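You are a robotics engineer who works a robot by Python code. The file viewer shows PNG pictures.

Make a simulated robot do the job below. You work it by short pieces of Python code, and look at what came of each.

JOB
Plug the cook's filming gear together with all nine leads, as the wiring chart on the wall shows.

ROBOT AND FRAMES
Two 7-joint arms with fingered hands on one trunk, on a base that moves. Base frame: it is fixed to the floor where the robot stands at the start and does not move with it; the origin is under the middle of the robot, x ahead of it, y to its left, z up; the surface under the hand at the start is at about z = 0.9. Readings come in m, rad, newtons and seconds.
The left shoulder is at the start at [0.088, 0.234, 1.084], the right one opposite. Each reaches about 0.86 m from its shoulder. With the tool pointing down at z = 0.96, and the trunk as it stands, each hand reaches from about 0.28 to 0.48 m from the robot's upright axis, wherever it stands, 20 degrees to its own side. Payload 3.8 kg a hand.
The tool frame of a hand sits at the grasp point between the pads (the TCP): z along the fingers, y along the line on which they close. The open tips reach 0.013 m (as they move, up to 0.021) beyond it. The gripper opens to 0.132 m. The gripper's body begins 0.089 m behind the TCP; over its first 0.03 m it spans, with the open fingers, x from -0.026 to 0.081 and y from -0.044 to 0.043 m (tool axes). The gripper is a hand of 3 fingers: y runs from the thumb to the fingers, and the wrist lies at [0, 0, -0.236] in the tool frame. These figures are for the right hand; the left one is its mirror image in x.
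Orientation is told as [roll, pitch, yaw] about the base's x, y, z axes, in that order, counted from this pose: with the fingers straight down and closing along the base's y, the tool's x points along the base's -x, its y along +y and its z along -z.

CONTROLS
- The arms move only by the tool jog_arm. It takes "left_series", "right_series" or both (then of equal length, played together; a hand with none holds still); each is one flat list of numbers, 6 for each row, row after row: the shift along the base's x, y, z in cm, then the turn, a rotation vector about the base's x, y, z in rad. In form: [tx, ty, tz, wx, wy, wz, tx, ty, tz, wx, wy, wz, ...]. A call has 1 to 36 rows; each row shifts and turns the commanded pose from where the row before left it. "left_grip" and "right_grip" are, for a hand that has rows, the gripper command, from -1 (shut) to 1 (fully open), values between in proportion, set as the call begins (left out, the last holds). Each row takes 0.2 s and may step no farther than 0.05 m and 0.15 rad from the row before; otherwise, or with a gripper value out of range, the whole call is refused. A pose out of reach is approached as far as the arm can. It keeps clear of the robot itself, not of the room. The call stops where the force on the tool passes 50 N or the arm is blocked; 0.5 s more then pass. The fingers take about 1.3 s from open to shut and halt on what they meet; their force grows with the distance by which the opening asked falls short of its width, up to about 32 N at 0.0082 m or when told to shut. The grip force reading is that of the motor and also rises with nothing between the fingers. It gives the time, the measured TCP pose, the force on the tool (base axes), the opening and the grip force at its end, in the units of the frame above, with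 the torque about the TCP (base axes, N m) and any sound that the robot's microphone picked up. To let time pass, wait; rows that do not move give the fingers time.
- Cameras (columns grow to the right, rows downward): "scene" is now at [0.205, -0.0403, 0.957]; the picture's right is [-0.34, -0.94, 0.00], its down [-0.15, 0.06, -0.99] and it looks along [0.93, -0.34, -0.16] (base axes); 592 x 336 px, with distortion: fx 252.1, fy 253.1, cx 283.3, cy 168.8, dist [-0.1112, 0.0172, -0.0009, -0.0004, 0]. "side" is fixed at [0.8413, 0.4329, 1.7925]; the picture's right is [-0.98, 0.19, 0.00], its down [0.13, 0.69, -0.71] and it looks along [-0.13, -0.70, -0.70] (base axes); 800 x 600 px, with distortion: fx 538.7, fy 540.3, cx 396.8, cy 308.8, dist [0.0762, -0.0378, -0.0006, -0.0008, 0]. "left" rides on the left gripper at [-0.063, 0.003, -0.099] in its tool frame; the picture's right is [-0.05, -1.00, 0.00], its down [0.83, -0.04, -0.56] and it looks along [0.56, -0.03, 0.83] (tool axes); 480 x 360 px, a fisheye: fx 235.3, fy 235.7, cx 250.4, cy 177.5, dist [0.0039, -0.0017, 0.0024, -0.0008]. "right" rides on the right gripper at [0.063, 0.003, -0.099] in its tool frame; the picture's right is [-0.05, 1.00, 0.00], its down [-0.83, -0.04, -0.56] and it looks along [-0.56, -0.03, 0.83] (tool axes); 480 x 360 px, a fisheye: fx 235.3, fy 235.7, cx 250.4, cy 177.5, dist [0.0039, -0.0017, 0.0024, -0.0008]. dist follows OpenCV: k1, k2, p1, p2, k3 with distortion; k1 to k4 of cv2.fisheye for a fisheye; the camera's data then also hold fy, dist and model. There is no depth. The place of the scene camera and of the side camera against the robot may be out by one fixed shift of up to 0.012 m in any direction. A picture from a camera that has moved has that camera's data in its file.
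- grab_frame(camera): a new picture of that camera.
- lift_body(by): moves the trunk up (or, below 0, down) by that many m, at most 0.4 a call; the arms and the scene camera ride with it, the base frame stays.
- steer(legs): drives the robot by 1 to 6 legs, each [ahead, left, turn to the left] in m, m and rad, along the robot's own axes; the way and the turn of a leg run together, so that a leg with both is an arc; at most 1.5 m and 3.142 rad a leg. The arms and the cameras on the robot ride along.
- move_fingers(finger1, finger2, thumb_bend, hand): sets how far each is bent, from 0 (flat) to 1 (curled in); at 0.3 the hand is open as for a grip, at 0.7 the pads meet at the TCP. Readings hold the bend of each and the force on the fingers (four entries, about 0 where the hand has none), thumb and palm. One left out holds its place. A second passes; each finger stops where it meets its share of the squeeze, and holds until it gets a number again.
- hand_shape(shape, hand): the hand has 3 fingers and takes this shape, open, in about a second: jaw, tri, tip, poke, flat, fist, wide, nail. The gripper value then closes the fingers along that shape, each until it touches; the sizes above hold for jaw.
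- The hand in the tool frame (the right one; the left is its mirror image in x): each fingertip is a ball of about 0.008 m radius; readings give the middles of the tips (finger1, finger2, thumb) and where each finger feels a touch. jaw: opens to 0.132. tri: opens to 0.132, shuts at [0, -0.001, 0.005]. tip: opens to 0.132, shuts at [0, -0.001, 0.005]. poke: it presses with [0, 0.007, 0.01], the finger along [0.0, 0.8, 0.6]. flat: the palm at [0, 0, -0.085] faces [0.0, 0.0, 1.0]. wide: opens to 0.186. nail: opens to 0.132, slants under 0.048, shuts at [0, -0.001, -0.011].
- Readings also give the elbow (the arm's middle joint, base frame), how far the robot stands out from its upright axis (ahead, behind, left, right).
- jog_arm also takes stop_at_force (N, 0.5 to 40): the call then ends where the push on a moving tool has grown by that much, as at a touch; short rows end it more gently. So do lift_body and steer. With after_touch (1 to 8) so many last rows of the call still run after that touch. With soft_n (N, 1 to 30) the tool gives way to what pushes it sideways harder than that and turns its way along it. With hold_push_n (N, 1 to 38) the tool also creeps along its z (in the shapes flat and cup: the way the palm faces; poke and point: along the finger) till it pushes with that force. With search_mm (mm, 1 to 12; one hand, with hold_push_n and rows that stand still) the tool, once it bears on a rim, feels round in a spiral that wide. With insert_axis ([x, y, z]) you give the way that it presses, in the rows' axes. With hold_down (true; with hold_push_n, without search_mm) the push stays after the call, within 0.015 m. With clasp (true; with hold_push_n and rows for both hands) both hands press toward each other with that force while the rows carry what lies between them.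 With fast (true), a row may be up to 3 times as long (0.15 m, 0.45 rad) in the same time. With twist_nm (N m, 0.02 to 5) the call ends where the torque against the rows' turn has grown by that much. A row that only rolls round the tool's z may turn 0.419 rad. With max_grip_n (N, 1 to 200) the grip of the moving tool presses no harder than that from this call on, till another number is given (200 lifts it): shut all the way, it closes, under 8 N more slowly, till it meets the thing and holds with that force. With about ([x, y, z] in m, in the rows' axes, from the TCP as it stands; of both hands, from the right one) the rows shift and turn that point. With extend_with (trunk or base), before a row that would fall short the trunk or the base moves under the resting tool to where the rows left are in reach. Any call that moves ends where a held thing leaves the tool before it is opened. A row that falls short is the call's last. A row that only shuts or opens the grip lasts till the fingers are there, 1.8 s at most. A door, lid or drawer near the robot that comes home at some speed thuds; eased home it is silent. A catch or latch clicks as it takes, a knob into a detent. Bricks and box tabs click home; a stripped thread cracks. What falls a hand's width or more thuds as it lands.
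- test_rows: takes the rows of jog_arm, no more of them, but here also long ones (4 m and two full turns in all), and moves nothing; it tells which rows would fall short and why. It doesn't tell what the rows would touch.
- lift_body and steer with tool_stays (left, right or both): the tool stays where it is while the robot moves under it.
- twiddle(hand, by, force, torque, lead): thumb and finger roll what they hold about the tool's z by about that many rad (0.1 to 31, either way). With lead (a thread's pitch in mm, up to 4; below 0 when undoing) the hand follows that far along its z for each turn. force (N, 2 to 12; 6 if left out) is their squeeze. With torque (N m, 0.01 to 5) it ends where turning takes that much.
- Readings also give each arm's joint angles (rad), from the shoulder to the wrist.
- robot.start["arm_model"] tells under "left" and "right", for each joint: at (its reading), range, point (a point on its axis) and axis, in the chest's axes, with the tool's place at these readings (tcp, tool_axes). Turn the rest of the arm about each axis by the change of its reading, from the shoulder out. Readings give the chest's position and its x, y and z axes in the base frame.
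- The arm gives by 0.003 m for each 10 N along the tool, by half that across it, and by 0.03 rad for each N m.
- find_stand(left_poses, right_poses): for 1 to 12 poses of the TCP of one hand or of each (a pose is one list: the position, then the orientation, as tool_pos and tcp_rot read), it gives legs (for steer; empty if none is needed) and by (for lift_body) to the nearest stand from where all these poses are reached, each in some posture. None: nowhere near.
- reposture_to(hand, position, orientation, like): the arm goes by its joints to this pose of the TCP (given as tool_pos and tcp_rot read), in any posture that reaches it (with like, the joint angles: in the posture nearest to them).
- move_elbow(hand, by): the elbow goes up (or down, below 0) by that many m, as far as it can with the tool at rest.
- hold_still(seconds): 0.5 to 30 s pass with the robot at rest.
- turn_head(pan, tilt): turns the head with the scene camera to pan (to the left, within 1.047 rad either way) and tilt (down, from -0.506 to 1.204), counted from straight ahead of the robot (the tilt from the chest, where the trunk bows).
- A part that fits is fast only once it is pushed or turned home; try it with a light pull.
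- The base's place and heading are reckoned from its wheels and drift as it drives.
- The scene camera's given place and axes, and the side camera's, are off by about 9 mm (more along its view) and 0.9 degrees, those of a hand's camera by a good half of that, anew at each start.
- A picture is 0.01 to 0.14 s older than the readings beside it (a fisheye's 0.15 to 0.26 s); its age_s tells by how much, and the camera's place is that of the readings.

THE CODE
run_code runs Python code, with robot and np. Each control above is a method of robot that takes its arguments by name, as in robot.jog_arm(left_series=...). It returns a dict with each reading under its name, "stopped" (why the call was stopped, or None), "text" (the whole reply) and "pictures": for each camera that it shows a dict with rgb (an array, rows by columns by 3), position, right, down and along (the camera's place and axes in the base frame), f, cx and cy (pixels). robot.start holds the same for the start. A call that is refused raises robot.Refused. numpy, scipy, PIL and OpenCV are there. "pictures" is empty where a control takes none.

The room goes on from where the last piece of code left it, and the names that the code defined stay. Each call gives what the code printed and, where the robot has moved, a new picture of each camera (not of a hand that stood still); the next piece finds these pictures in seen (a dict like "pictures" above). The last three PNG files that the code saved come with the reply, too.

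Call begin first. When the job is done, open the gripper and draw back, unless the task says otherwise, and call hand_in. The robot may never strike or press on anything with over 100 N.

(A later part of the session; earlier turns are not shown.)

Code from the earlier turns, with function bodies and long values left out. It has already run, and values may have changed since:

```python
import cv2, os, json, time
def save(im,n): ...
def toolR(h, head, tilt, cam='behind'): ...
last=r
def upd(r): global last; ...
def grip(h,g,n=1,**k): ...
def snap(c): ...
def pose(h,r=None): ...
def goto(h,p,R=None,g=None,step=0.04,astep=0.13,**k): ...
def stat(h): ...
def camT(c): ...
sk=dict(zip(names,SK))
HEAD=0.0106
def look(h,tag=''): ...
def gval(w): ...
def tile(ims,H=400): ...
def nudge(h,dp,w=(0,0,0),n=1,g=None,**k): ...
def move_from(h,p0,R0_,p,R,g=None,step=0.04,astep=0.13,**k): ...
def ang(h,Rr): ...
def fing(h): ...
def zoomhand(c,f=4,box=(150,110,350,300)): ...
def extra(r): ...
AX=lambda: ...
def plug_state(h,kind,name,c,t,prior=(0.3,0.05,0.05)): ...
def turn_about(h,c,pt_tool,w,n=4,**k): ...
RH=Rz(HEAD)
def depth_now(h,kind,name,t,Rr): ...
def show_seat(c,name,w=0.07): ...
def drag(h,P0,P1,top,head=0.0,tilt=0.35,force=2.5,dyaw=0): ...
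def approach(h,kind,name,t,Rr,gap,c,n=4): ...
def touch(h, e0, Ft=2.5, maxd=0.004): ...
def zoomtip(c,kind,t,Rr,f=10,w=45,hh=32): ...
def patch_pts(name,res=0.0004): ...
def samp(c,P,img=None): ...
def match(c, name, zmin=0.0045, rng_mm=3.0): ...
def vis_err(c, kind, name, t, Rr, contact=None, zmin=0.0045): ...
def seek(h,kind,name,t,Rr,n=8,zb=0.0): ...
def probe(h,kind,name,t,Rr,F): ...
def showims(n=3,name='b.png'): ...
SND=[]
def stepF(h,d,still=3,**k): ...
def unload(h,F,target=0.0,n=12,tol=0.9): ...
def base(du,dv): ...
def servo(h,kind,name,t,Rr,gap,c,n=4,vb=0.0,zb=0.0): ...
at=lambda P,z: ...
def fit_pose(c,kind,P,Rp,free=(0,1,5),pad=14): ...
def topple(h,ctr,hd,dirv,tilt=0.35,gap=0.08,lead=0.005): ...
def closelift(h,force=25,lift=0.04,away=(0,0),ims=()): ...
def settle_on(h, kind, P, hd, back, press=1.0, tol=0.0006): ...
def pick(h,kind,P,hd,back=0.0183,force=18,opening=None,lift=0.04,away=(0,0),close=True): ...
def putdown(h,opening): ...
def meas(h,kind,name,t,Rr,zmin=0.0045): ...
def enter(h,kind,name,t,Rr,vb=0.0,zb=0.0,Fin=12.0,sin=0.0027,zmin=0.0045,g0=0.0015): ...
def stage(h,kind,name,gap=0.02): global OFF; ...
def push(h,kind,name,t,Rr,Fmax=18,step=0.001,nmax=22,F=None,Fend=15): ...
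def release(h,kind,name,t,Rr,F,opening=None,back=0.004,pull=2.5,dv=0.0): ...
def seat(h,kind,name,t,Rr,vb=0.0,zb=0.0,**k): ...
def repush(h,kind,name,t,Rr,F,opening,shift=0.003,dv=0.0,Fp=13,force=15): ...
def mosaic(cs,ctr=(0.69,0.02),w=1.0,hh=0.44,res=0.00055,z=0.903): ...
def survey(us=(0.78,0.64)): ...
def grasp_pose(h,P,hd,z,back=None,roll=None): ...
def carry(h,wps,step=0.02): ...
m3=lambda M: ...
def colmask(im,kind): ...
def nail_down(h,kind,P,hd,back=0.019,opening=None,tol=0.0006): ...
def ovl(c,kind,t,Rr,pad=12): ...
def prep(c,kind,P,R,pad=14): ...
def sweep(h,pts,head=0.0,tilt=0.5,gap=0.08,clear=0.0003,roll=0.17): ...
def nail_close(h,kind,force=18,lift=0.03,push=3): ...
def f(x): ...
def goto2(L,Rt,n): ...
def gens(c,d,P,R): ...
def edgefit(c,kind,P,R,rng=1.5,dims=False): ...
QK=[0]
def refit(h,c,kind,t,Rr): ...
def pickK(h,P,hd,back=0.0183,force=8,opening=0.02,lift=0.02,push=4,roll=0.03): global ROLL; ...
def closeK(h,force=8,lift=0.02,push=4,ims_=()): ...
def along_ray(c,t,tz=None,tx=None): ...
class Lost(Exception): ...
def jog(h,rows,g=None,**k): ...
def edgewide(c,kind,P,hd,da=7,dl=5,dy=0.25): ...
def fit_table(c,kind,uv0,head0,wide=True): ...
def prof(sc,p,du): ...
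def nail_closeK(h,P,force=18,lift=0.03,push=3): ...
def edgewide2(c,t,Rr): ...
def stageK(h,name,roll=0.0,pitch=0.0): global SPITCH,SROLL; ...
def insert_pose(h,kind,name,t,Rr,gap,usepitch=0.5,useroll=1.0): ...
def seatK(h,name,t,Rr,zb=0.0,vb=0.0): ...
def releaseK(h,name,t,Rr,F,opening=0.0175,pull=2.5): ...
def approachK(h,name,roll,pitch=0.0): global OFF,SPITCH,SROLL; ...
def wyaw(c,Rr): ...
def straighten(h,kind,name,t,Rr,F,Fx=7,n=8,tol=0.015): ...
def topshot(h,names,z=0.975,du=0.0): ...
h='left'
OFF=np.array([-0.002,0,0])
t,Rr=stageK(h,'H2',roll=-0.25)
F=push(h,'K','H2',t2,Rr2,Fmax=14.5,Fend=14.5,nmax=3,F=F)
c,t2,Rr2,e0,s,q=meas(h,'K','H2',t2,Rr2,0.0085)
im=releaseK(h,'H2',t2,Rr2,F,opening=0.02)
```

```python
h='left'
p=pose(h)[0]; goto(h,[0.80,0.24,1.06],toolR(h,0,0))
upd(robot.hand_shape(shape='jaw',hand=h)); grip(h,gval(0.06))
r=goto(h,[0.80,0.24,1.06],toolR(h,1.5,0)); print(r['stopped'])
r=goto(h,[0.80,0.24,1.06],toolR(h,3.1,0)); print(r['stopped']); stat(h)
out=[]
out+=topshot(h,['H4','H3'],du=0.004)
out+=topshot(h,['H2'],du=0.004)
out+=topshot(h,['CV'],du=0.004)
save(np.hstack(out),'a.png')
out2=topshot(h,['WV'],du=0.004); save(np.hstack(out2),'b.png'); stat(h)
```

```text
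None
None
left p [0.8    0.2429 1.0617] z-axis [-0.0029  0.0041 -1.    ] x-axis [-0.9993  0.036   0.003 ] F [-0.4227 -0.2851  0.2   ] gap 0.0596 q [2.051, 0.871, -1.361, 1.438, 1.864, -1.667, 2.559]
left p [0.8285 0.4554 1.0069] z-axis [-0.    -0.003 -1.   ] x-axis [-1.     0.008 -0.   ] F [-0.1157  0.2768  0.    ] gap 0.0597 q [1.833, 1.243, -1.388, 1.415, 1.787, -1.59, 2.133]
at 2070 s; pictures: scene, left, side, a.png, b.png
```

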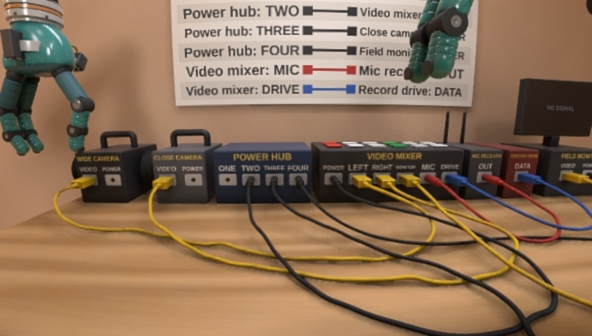

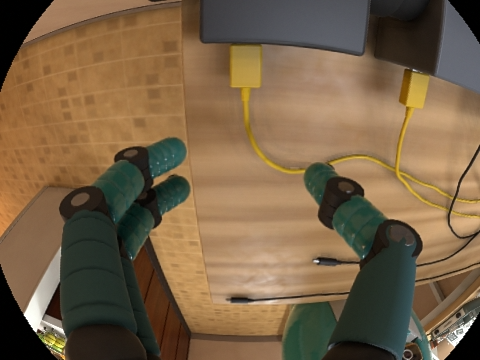

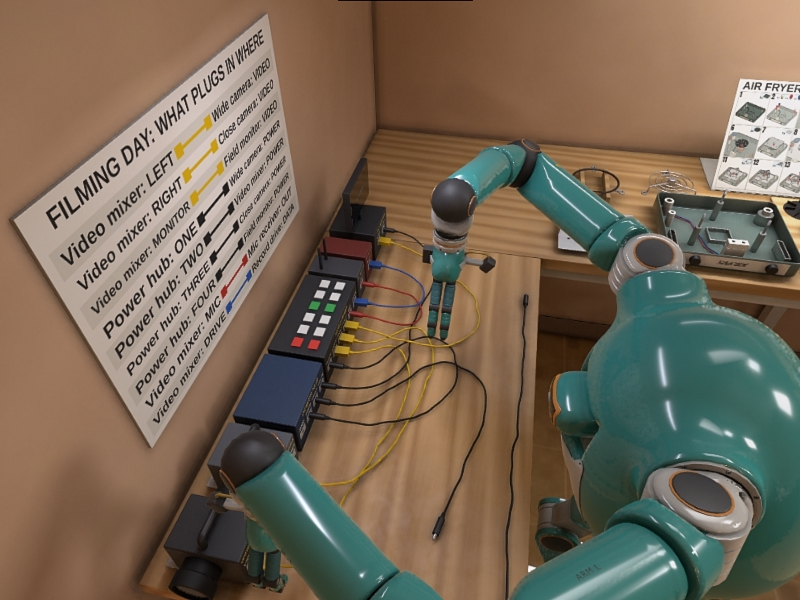

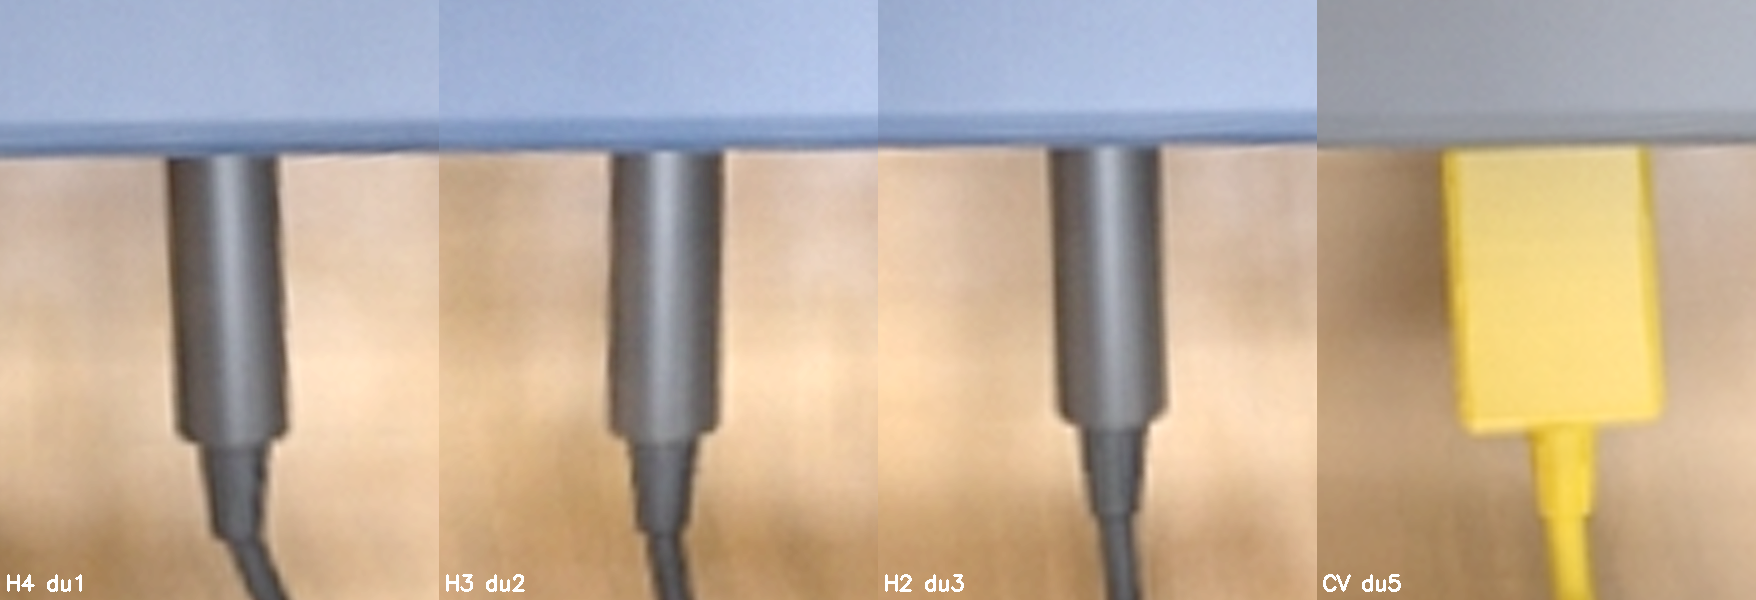

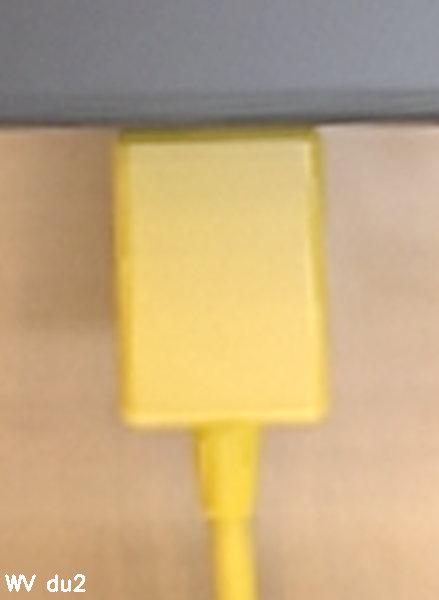

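```python
out2=topshot(h,['WV'],du=-0.001)
out=[]
out+=topshot(h,['CV'],du=-0.003)
out+=topshot(h,['H2'],du=-0.003)
out+=topshot(h,['H3','H4'],du=-0.003)
save(np.hstack(out),'a.png')
save(np.hstack(out2),'b.png'); stat(h)
```

```text
left p [0.8272 0.135  1.0039] z-axis [-0.004  -0.0009 -1.    ] x-axis [-0.9999  0.014   0.004 ] F [ 0.5317 -0.7532  0.5   ] gap 0.0597 q [2.023, 0.522, -1.393, 1.126, 1.791, -1.593, 2.588]
at 2085 s; pictures: scene, left, side, a.png, b.png
```

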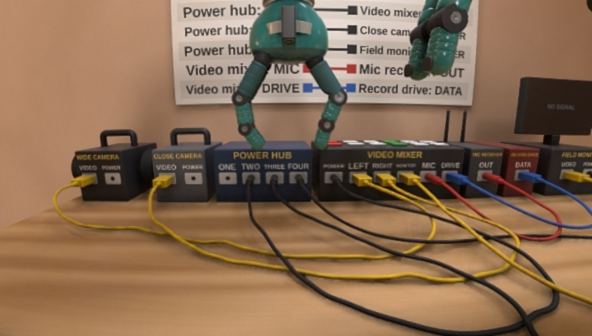

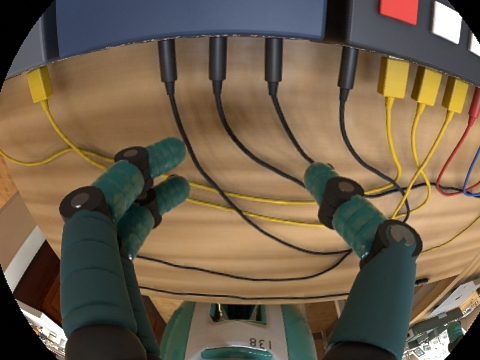

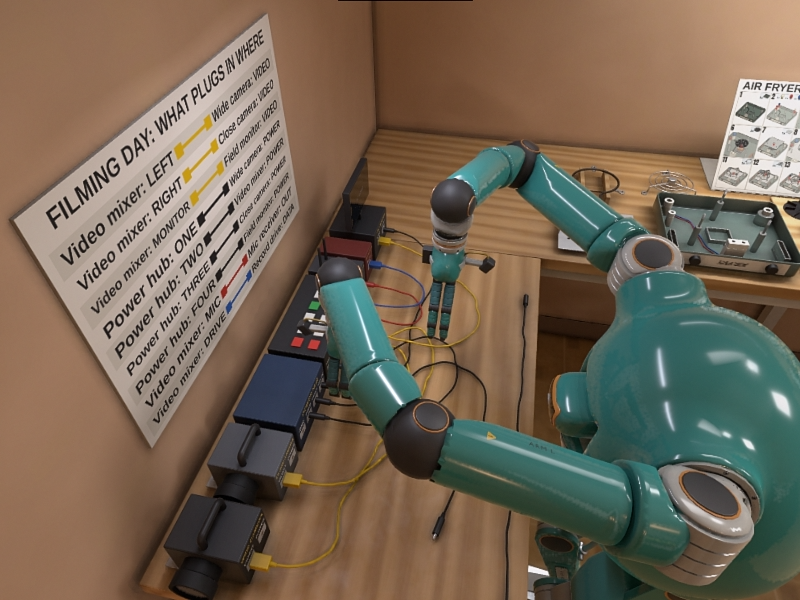

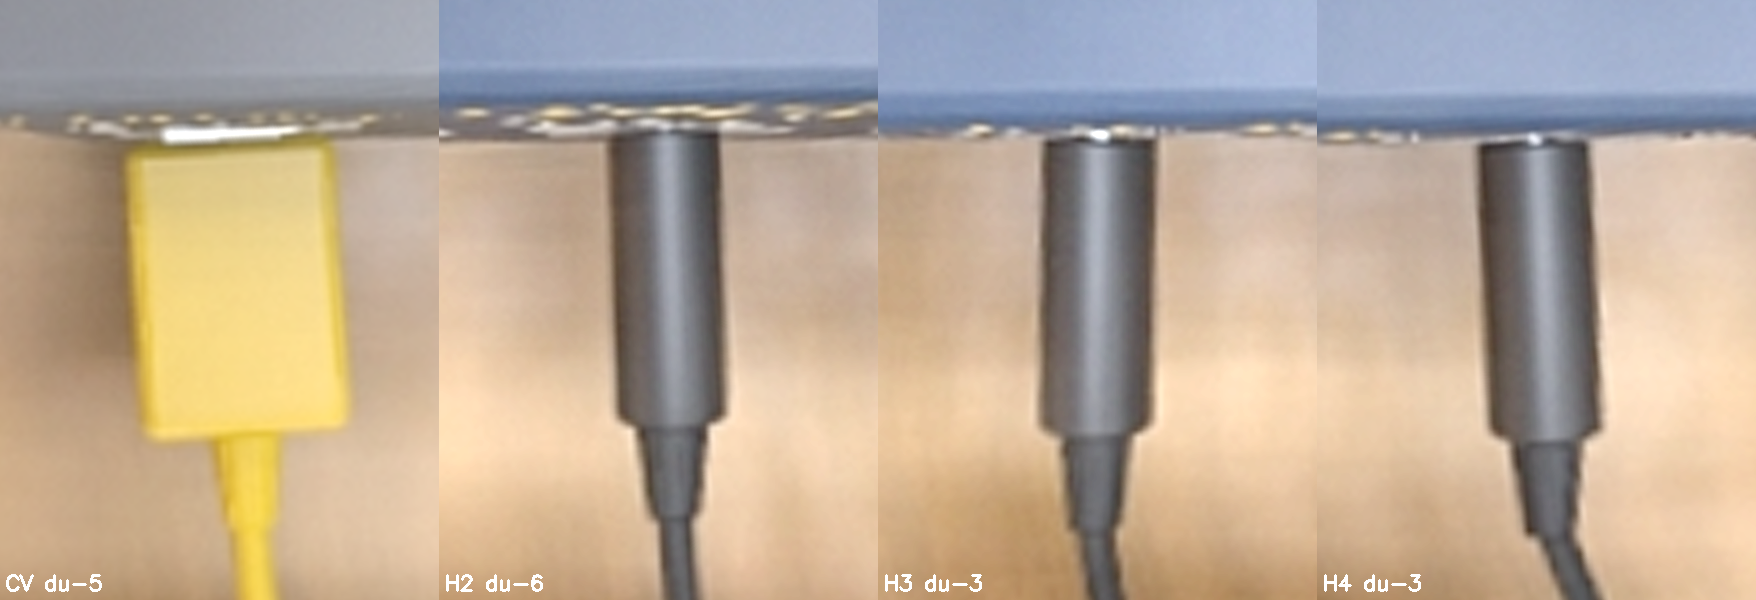

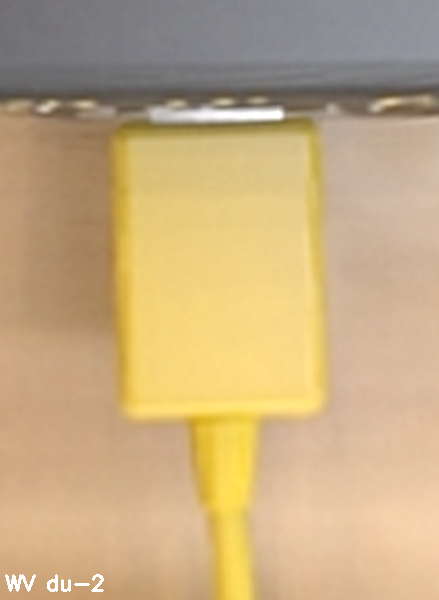

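```python
h='left'
goto(h,[0.74,0.13,1.03]); o=[]
for op in [0.06,0.09,0.11,0.13]:
    grip(h,gval(op)); c=camT(snap('scene')) if False else None
    s_=robot.grab_frame(camera='scene')['pictures']['scene']; im=s_['rgb']
    o.append(cv2.resize(im[0:180,180:400],None,fx=2.2,fy=2.2,interpolation=cv2.INTER_CUBIC)); fing(h)
save(np.hstack(o),'a.png')
```

```text
left gap 0.0597 gf 0.0 ff [0.0, 0.0, 0.0, 0.1, 0.0, 0.0] tips [[-0.0124, 0.0385, 0.0054], [0.0113, 0.037, 0.0056], [0.0002, -0.0393, 0.0043]] F [-0.6375 -0.8085 -0.7   ] M [-0.0077  0.0185 -0.03  ]
left gap 0.087 gf 0.1 ff [0.0, 0.0, 0.0, 0.0, 0.0, 0.0] tips [[-0.0124, 0.0526, 0.0047], [0.0121, 0.053, 0.0053], [0.0003, -0.0542, 0.0044]] F [ 0.2163 -0.7767 -0.1   ] M [-0.0077  0.0185 -0.02  ]
left gap 0.1083 gf 0.1 ff [0.0, 0.0, 0.0, 0.1, 0.1, 0.0] tips [[-0.0123, 0.0618, 0.0046], [0.0125, 0.0618, 0.0057], [-0.0003, -0.0638, 0.0039]] F [ 0.8319 -0.9528  0.3   ] M [-0.0185 -0.0077  0.02  ]
left gap 0.1299 gf 0.1 ff [0.0, 0.0, 0.0, 0.0, 0.2, 0.0] tips [[-0.0122, 0.0726, 0.0052], [0.0126, 0.0724, 0.0056], [-0.0001, -0.0744, 0.0042]] F [-0.1611 -0.3925 -1.    ] M [0.0185 0.0077 0.01  ]
at 2089 s; pictures: scene, left, side, a.png
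```

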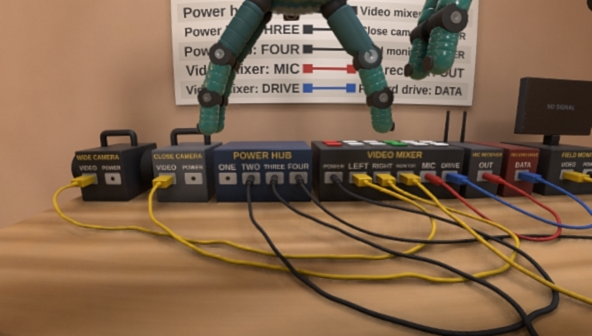

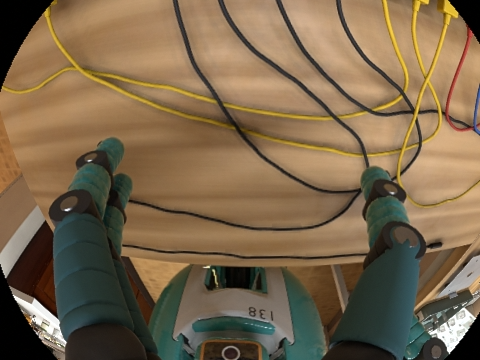

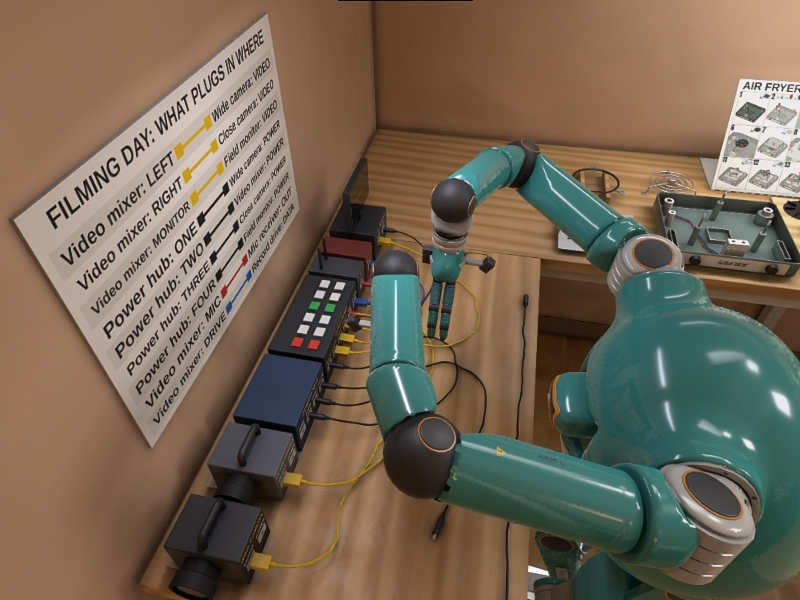

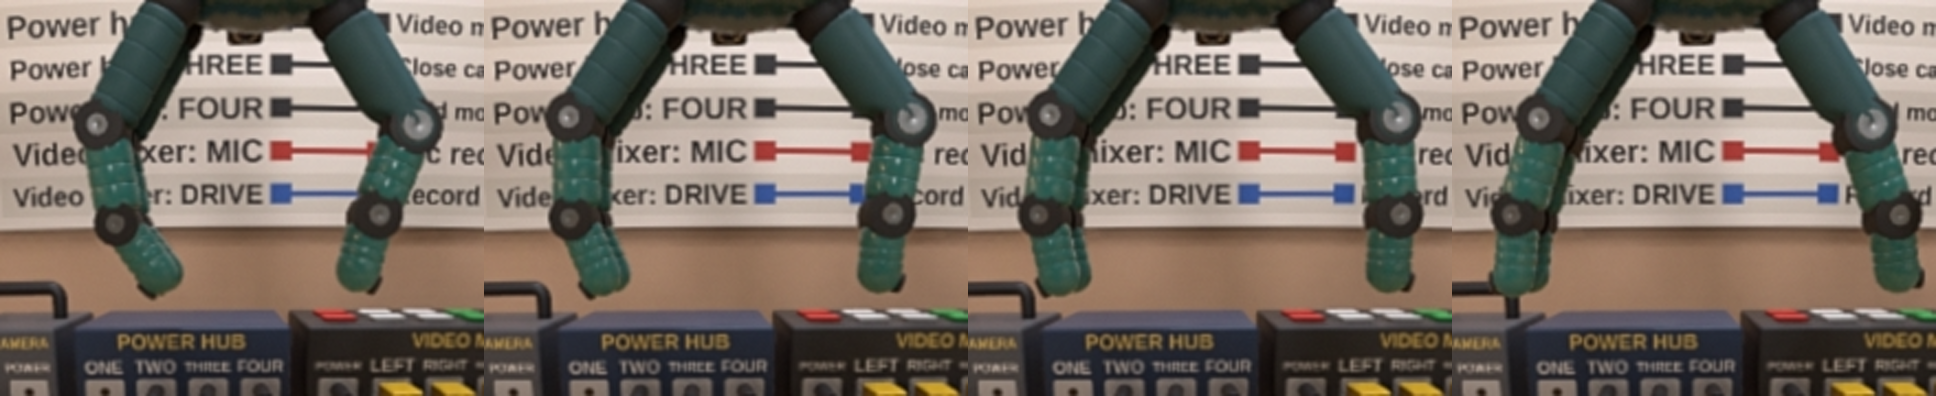

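```python
def press_pose(h,name,gap,dz=0.003,dv=0.0,L=0.030):
    sg=1 if h=='left' else -1
    R=toolR(h,sg*np.pi/2+HEAD,0); tips=np.array(last[h+'_fingertips']); m=(tips[0]+tips[1])/2
    T=sk[name]-OFF-(L+0.008+gap)*RH[:,0]+dv*RH[:,1]+[0,0,dz]
    return T-R@m,R
def pressview(h,name,kind='Y',gap0=0.001):
    c=look(h); P=sk[name]-OFF-gap0*RH[:,0]
    t=c['R'].T@(P-c['tcp']); Rr=c['R'].T@RH
    return c,t,Rr
h='left'
goto(h,[0.76,0.30,1.03],toolR(h,np.pi/2,0))
p,R=press_pose(h,'WV',0.006); print(p); r=goto(h,p+[0,0,0.06],R); r=goto(h,p+[0,0,0.018],R,step=0.012,stop_at_force=3); stat(h); fing(h)
c,t,Rr=pressview(h,'WV'); t2,Rr2=refit(h,c,'Y',t,Rr); print('plug shift (world mm)',c['R']@(t2-t)*1000,'yaw',wyaw(c,Rr2))
save(tile([ovl(c,'Y',t,Rr,40),ovl(c,'Y',t2,Rr2,40)],600),'a.png')
```

```text
[0.7742 0.457  0.9484]
left p [0.7739 0.4548 0.9652] z-axis [-0.003 -0.001 -1.   ] x-axis [-0.0118  0.9999 -0.001 ] F [ 0.6239 -0.7146  0.2   ] gap 0.1304 q [1.662, 1.368, -1.26, 1.712, 1.724, -1.541, 0.731]
left gap 0.1304 gf 0.0 ff [0.1, 0.0, 0.0, 0.1, 0.1, 0.1] tips [[-0.0122, 0.0726, 0.0052], [0.0126, 0.0724, 0.0056], [-0.0001, -0.0744, 0.0042]] F [ 0.6239 -0.7146  0.2   ] M [-0.0223  0.0015 -0.03  ]
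plug shift (world mm) [-0.7334 -0.833   0.0045] yaw 0.01405032776830206
at 2096 s; pictures: scene, left, side, a.png
```

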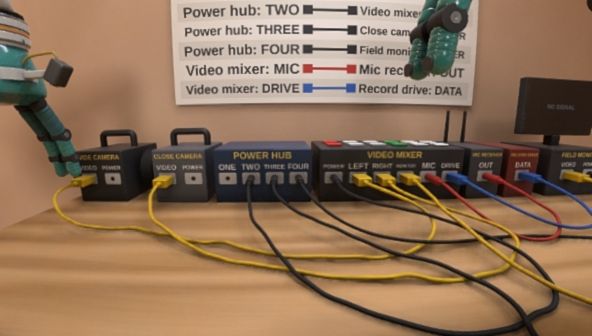

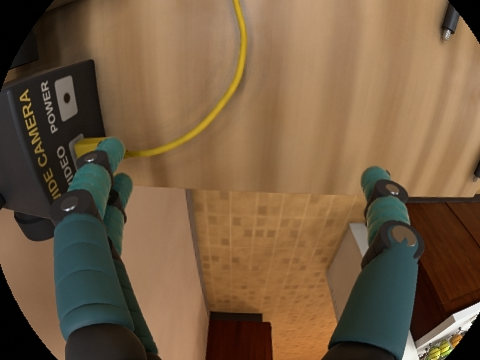

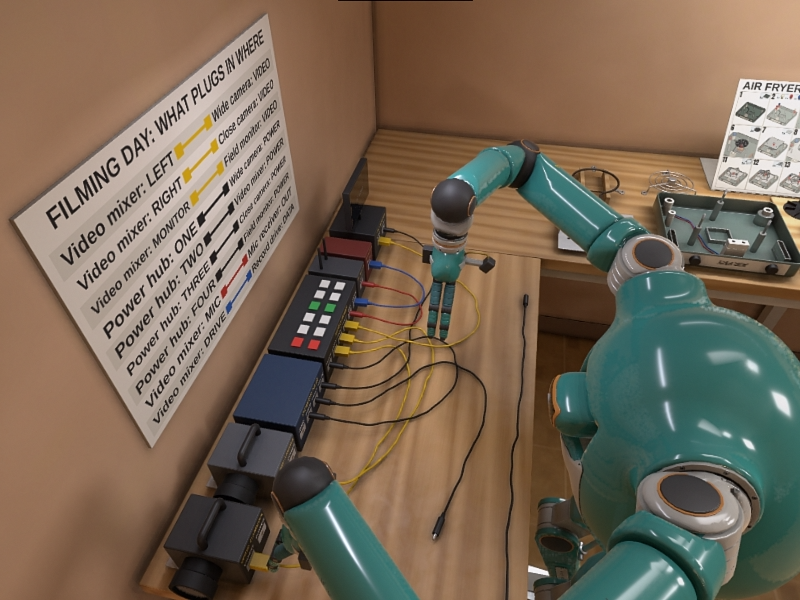

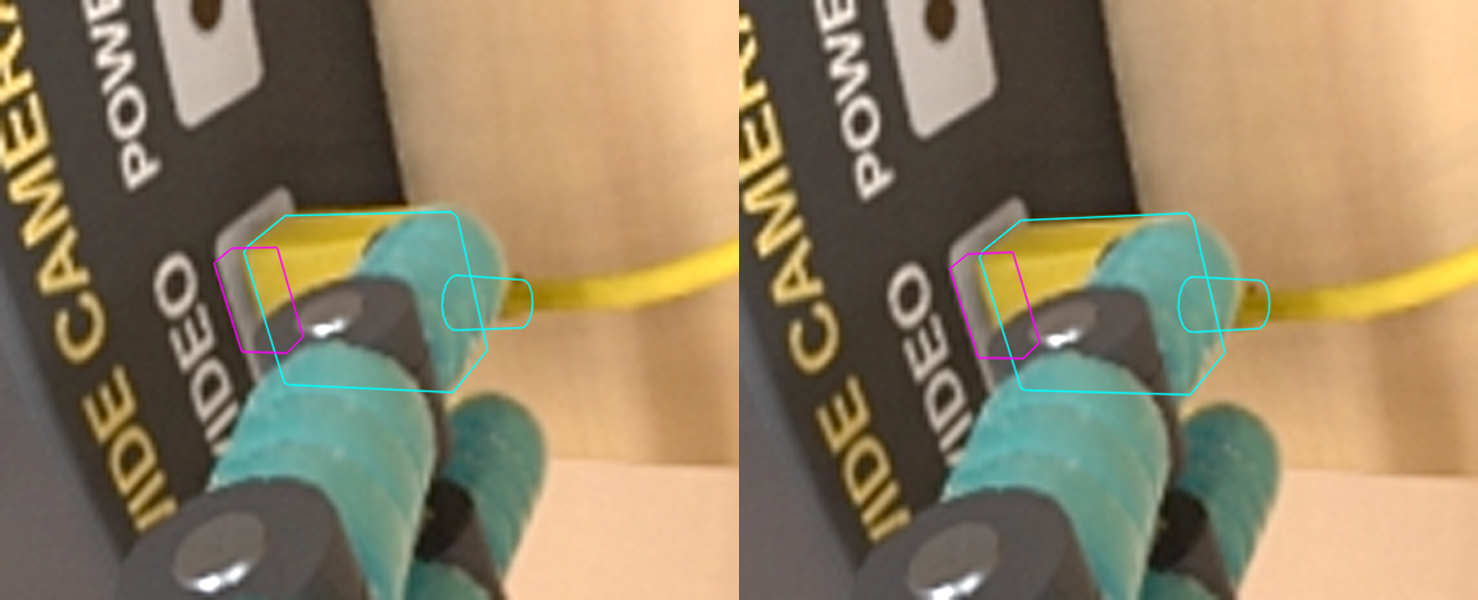

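```python
def press_steps(h,Fmax=14,n=20,step=0.001,F=None):
    SND.clear(); F=stepF(h,[0,0,0],still=2) if F is None else F
    for i in range(n):
        lat=np.clip(np.sign(F[1])*max(abs(F[1])-0.8,0)*0.00015,-0.0005,0.0005)
        F=stepF(h,[step,lat,0],still=2); p,R=pose(h); tips=np.array(last[h+'_fingertips']); T=p+tips[:2]@R.T
        print('tips u',np.round((T[:,0])*1000,1),'v %.1f z %.1f'%(T[:,1].mean()*1000,T[:,2].mean()*1000),'F',np.round(F,1),'ff',last[h+'_finger forces'][:2],last[h+'_finger forces'][4])
        if F[0]<-Fmax or abs(F[2])>7 or abs(F[1])>7: break
    return F
p,R=press_pose(h,'WV',0.005,dv=-0.001)
c=look(h); move_from(h,c['tcp'],c['R'],np.r_[p[:2],c['tcp'][2]],R,step=0.003)
c=look(h); r=move_from(h,c['tcp'],c['R'],p,R,step=0.003,stop_at_force=2); stat(h); fing(h); print(p)
F=press_steps(h,Fmax=5,n=8)
c,t,Rr=pressview(h,'WV'); save(tile([ovl(c,'Y',t,Rr,40)],700),'a.png')
```

```text
left p [0.776  0.4554 0.9514] z-axis [-0.002 -0.001 -1.   ] x-axis [-0.0118  0.9999 -0.001 ] F [0.0302 0.4462 0.7   ] gap 0.1304 q [1.635, 1.358, -1.267, 1.705, 1.705, -1.515, 0.726]
left gap 0.1304 gf 0.1 ff [0.1, 0.0, 0.0, 0.0, 0.0, 0.0] tips [[-0.0122, 0.0726, 0.0052], [0.0126, 0.0724, 0.0056], [-0.0001, -0.0744, 0.0042]] F [0.0302 0.4462 0.7   ] M [-0.0039  0.0092  0.01  ]
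[0.7752 0.456  0.9484]
tips u [848.6 848.1] v 456.5 z 946.3 F [ 0.2 -0.2  0.3] ff [0.0, 0.0] 0.0
tips u [851.6 851.1] v 457.8 z 945.8 F [-0.   0.2 -0. ] ff [0.0, 0.1] 0.1
tips u [851.7 851.2] v 457.8 z 945.9 F [-0.1 -0.4 -0.1] ff [0.0, 0.0] 0.0
tips u [853.  852.7] v 456.8 z 943.5 F [-1.   0.3  0.1] ff [0.3, 0.6] 0.1
tips u [852.5 851.6] v 456.7 z 944.5 F [-1.5  0.3 -0. ] ff [0.8, 0.6] 0.0
tips u [852.9 852.7] v 456.9 z 943.8 F [-2.4  0.3  0.2] ff [1.8, 1.6] 0.0
tips u [854.2 854.2] v 457.4 z 943.6 F [-4.3  0.2  0.8] ff [1.7, 3.4] 0.1
tips u [853.5 853.6] v 457.2 z 944.9 F [-6.1  0.4  1.1] ff [2.8, 4.0] 0.0
at 2107 s; pictures: scene, left, side, a.png
```

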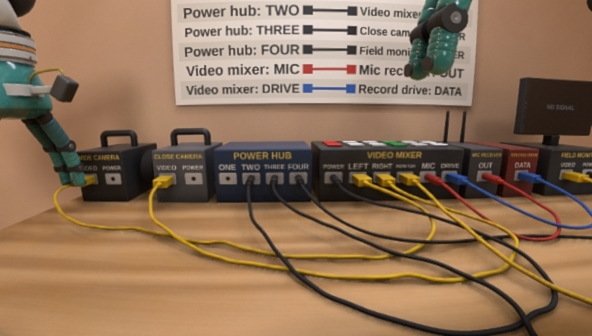

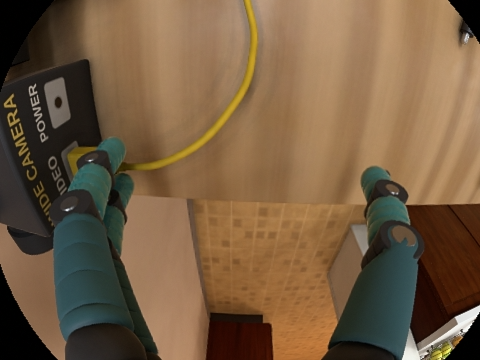

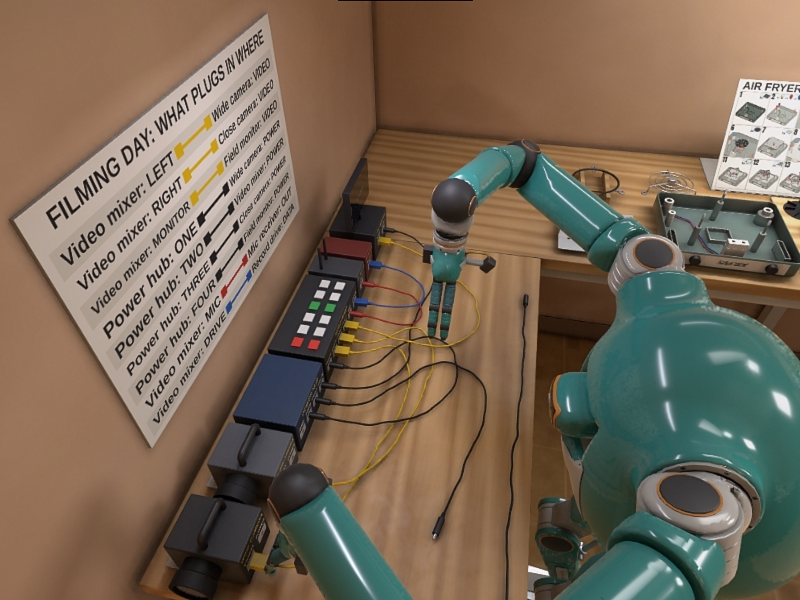

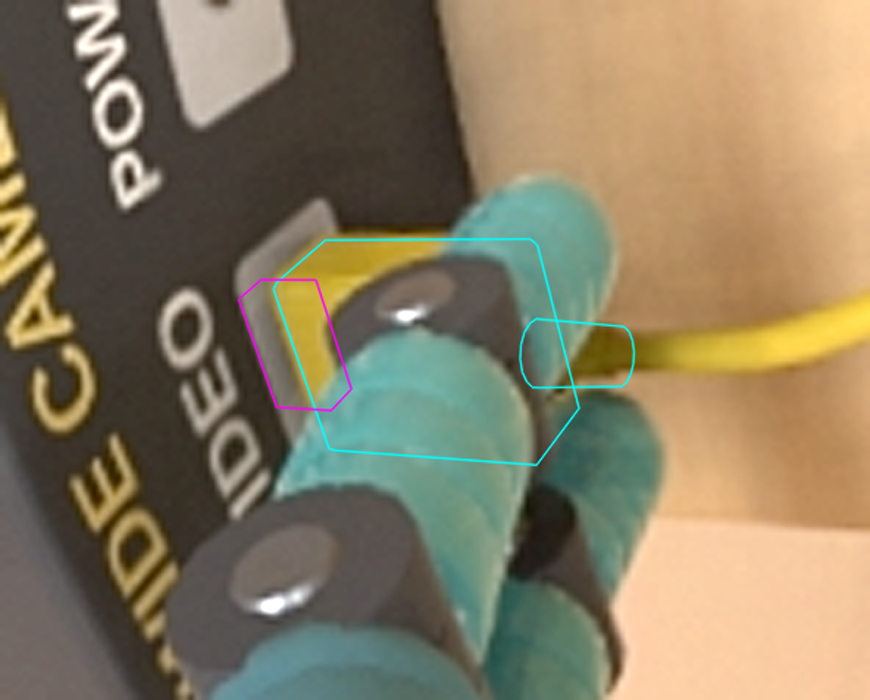

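```python
F=press_steps(h,Fmax=15.5,n=14,F=F)
c,t,Rr=pressview(h,'WV'); i1=ovl(c,'Y',t,Rr,40); fing(h)
def press_off(h,F):
    stepF(h,[F[0]*0.0005-0.002,0,0],still=1); nudge(h,[-0.002,0,0.025],n=4,stop_at_force=5); goto(h,pose(h)[0]+[-0.01,0,0.04])
press_off(h,F)
grip(h,gval(0.06)); goto(h,pose(h)[0]+[0.02,0,0.02],toolR(h,3.1,0)); o=topshot(h,['WV'],du=-0.001); save(tile([i1]+o,600),'a.png')
```

```text
tips u [853.8 853.7] v 457.0 z 946.2 F [-8.4  0.4  1.2] ff [4.3, 4.6] 0.1
tips u [854.4 853.9] v 456.7 z 946.7 F [-10.1  -0.6   1.4] ff [5.5, 5.1] 0.0
tips u [855.4 855.1] v 457.8 z 944.8 F [-11.1  -0.2   1.8] ff [5.8, 5.6] 0.1
tips u [854.2 853. ] v 456.0 z 944.4 F [-13.   -0.6   2.3] ff [6.1, 7.3] 0.1
tips u [854.  852.8] v 456.1 z 944.1 F [-15.3  -0.3   2.4] ff [7.7, 8.5] 0.1
tips u [853.9 852.9] v 455.5 z 944.7 F [-16.6  -1.    1.4] ff [8.9, 8.6] 0.0
left gap 0.1297 gf 0.1 ff [9.9, 8.1, 0.1, 0.1, 0.1, 0.0] tips [[-0.0119, 0.0722, 0.0061], [0.0122, 0.0716, 0.0045], [-0.0001, -0.0744, 0.0042]] F [-17.7455  -0.5907   1.6   ] M [-0.05   -0.0101 -0.05  ]
at 2126 s; pictures: scene, left, side, a.png
```

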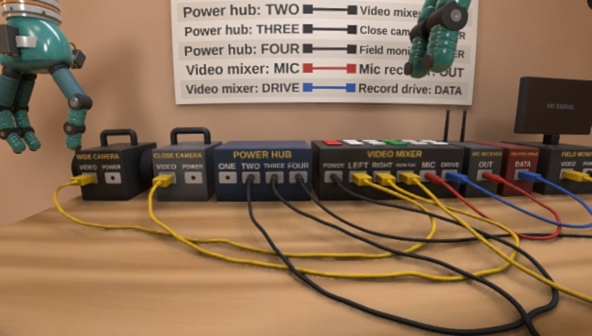

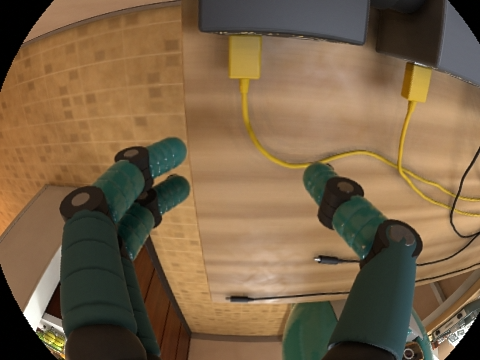

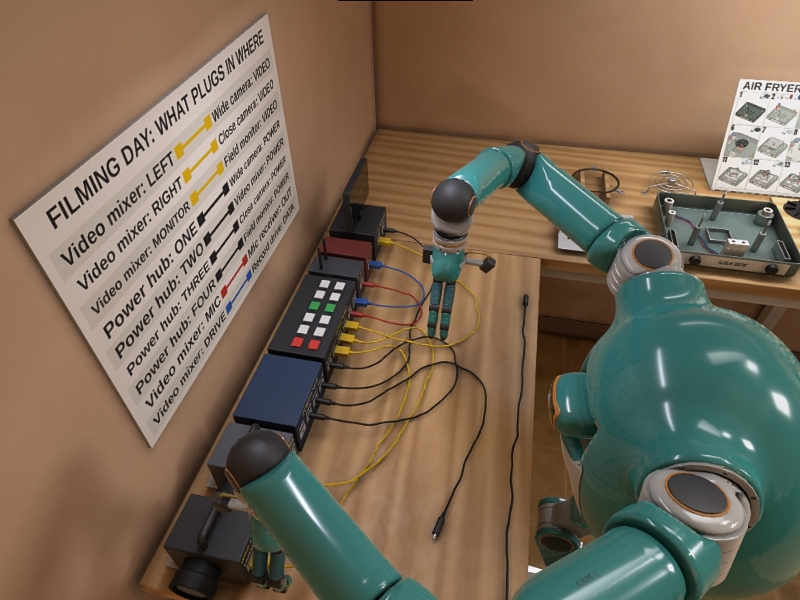

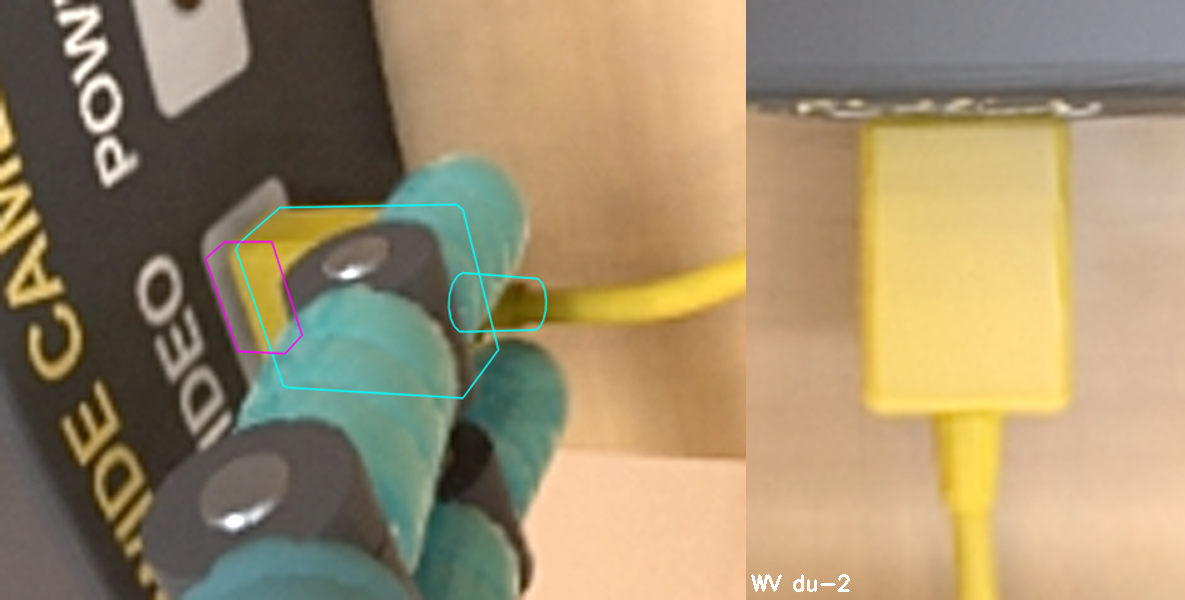

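```python
def press_in(h,name,dv=0.0,kind='Y',Fmax=15.5,dz=0.003):
    sg=1 if h=='left' else -1
    p0=pose(h)[0]; goto(h,[min(p0[0],0.80),p0[1],max(p0[2],1.02)]); grip(h,gval(0.13))
    p,R=press_pose(h,name,0.006,dz=dz,dv=dv); goto(h,np.r_[p[:2],1.02],R); goto(h,p+[0,0,0.018],R,step=0.012,stop_at_force=3)
    c=look(h); move_from(h,c['tcp'],c['R'],p+[0,0,0.018],R,step=0.003)
    c,t,Rr=pressview(h,name); i0=ovl(c,kind,t,Rr,40)
    p,R=press_pose(h,name,0.004,dz=dz,dv=dv); r=move_from(h,c['tcp'],c['R'],p,R,step=0.003,stop_at_force=2); stat(h); print('target',p)
    if r['stopped']: print('stopped',r['stopped']); save(tile([i0],600),'a.png'); return None
    F=press_steps(h,Fmax=Fmax,n=22); c,t,Rr=pressview(h,name); i1=ovl(c,kind,t,Rr,40); save(tile([i0,i1],600),'a.png')
    return F
F=press_in('left','CV',dv=-0.002)
if F is not None:
    press_off(h,F); grip(h,gval(0.06)); goto(h,pose(h)[0]+[0.02,0,0.02],toolR(h,3.1,0)); o=topshot(h,['CV'],du=-0.002); save(tile(o,600),'b.png')
```

```text
left p [0.778  0.3193 0.9488] z-axis [ 0.002 -0.003 -1.   ] x-axis [-0.0108  0.9999 -0.003 ] F [-1.716   0.4748 -0.3   ] gap 0.1309 q [1.705, 1.059, -1.271, 1.712, 1.658, -1.541, 1.033]
target [0.778  0.3204 0.948 ]
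tips u [851.8 852. ] v 320.6 z 942.6 F [-0.2 -0.4 -0.1] ff [0.1, 0.0] 0.1
tips u [852.5 852.7] v 321.0 z 943.8 F [ 0.1  0.1 -0.1] ff [0.0, 0.0] 0.0
tips u [853.2 853.4] v 319.0 z 944.3 F [-0.4  0.1 -0.2] ff [0.0, 0.3] 0.0
tips u [853.7 852.2] v 322.0 z 942.8 F [-0.7 -0.2  0.4] ff [0.1, 0.6] 0.0
tips u [854.3 853. ] v 321.0 z 943.1 F [-2.6  0.5  0.3] ff [0.9, 1.8] 0.0
tips u [854.2 854.2] v 321.1 z 942.5 F [-4.8  0.5  0.5] ff [2.5, 3.3] 0.0
tips u [854.2 854.5] v 320.8 z 943.6 F [-6.7  0.   0.8] ff [2.2, 5.3] 0.0
tips u [854.  854.1] v 320.3 z 943.9 F [-9.3  0.8  1. ] ff [2.5, 7.0] 0.0
tips u [855.7 853.9] v 320.6 z 945.3 F [-11.    1.5   1.6] ff [4.1, 7.3] 0.0
tips u [855.1 855.2] v 321.1 z 944.7 F [-12.5   1.3   2.6] ff [4.7, 7.8] 0.0
tips u [855. 854.] v 321.0 z 943.8 F [-13.2   1.1   3.1] ff [4.0, 10.3] 0.0
tips u [854.8 854.2] v 320.7 z 943.8 F [-15.2   2.3   2.8] ff [6.0, 10.5] 0.1
tips u [856.7 856.2] v 322.2 z 943.3 F [-17.8   2.6   3.4] ff [6.1, 12.2] 0.1
at 2161 s; pictures: scene, left, side, a.png, b.png
```

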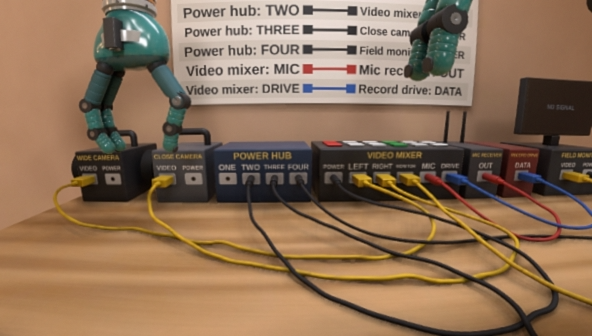

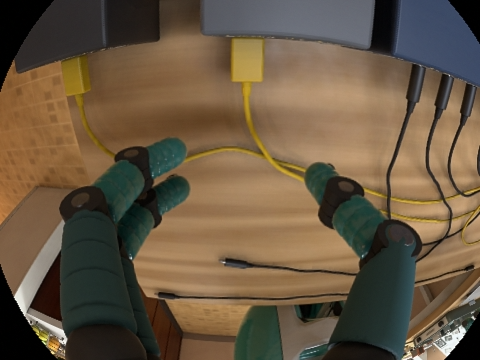

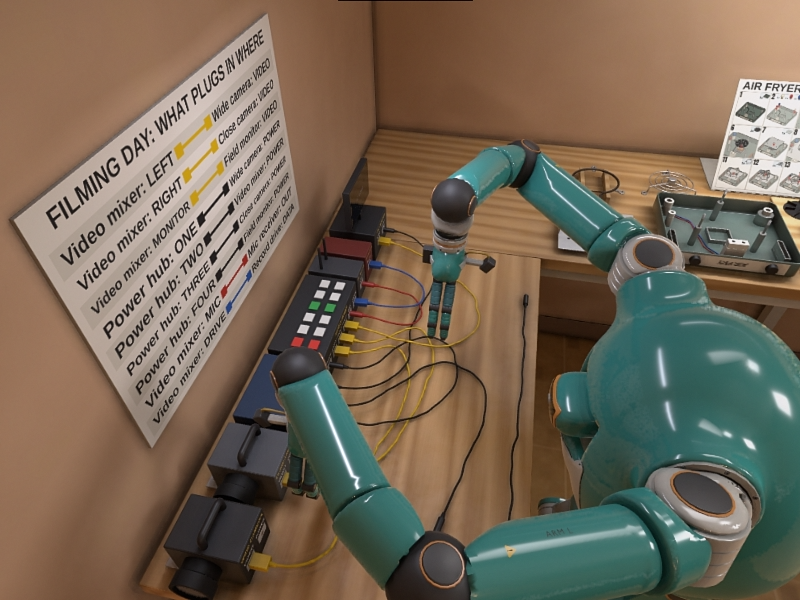

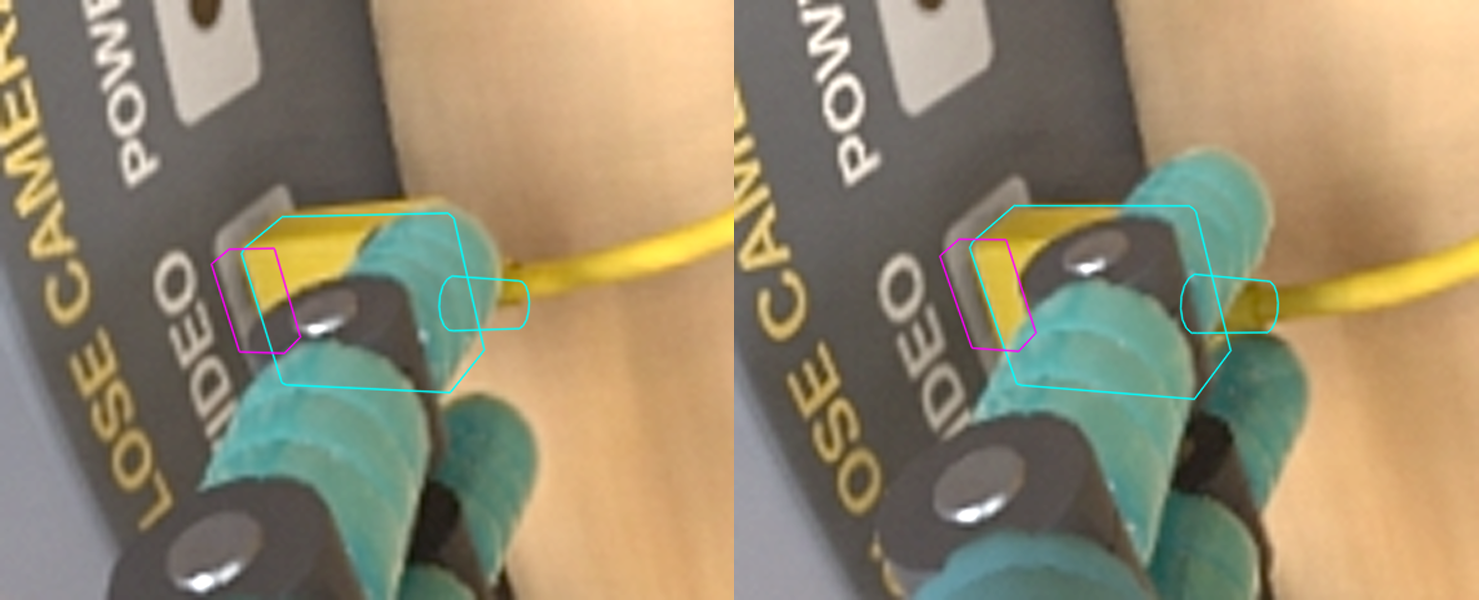

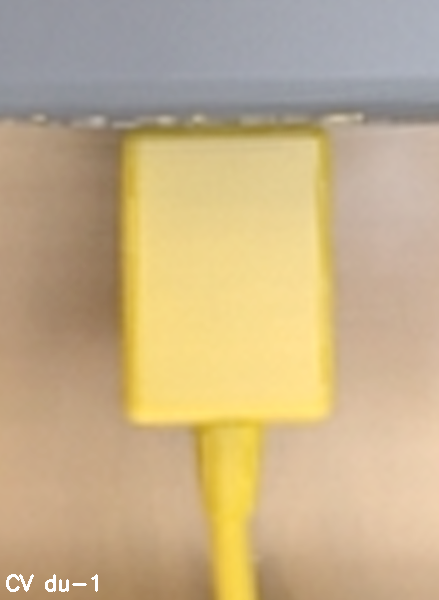

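```python
h='left'; ROLL=0
goto(h,[0.74,0.33,1.03],toolR(h,1.45,0))
upd(robot.hand_shape(shape='nail',hand=h)); grip(h,gval(0.03))
r=goto(h,[0.625,0.32,0.97],toolR(h,1.4,0)); print(r['stopped'],extra(r)); stat(h); c=look(h)
P,hd,im=fit_table(c,'K',[0.624,0.346],1.4); print(P,hd); save(tile([zoomhand(c),im],600),'a.png')
```

```text
None ["left joints allow a turn about the tool's z of: [4.189, -1.745]"]
left p [0.6251 0.3189 0.9699] z-axis [ 0.0053 -0.0049 -1.    ] x-axis [ 0.1664  0.986  -0.004 ] F [-0.4999 -0.1006 -0.3   ] gap 0.0298 q [1.702, 1.285, -1.19, 2.325, 1.738, -1.525, 1.255]
[0.6252 0.3455 0.9064] 1.3578679992655547
at 2169 s; pictures: scene, left, side, a.png
```

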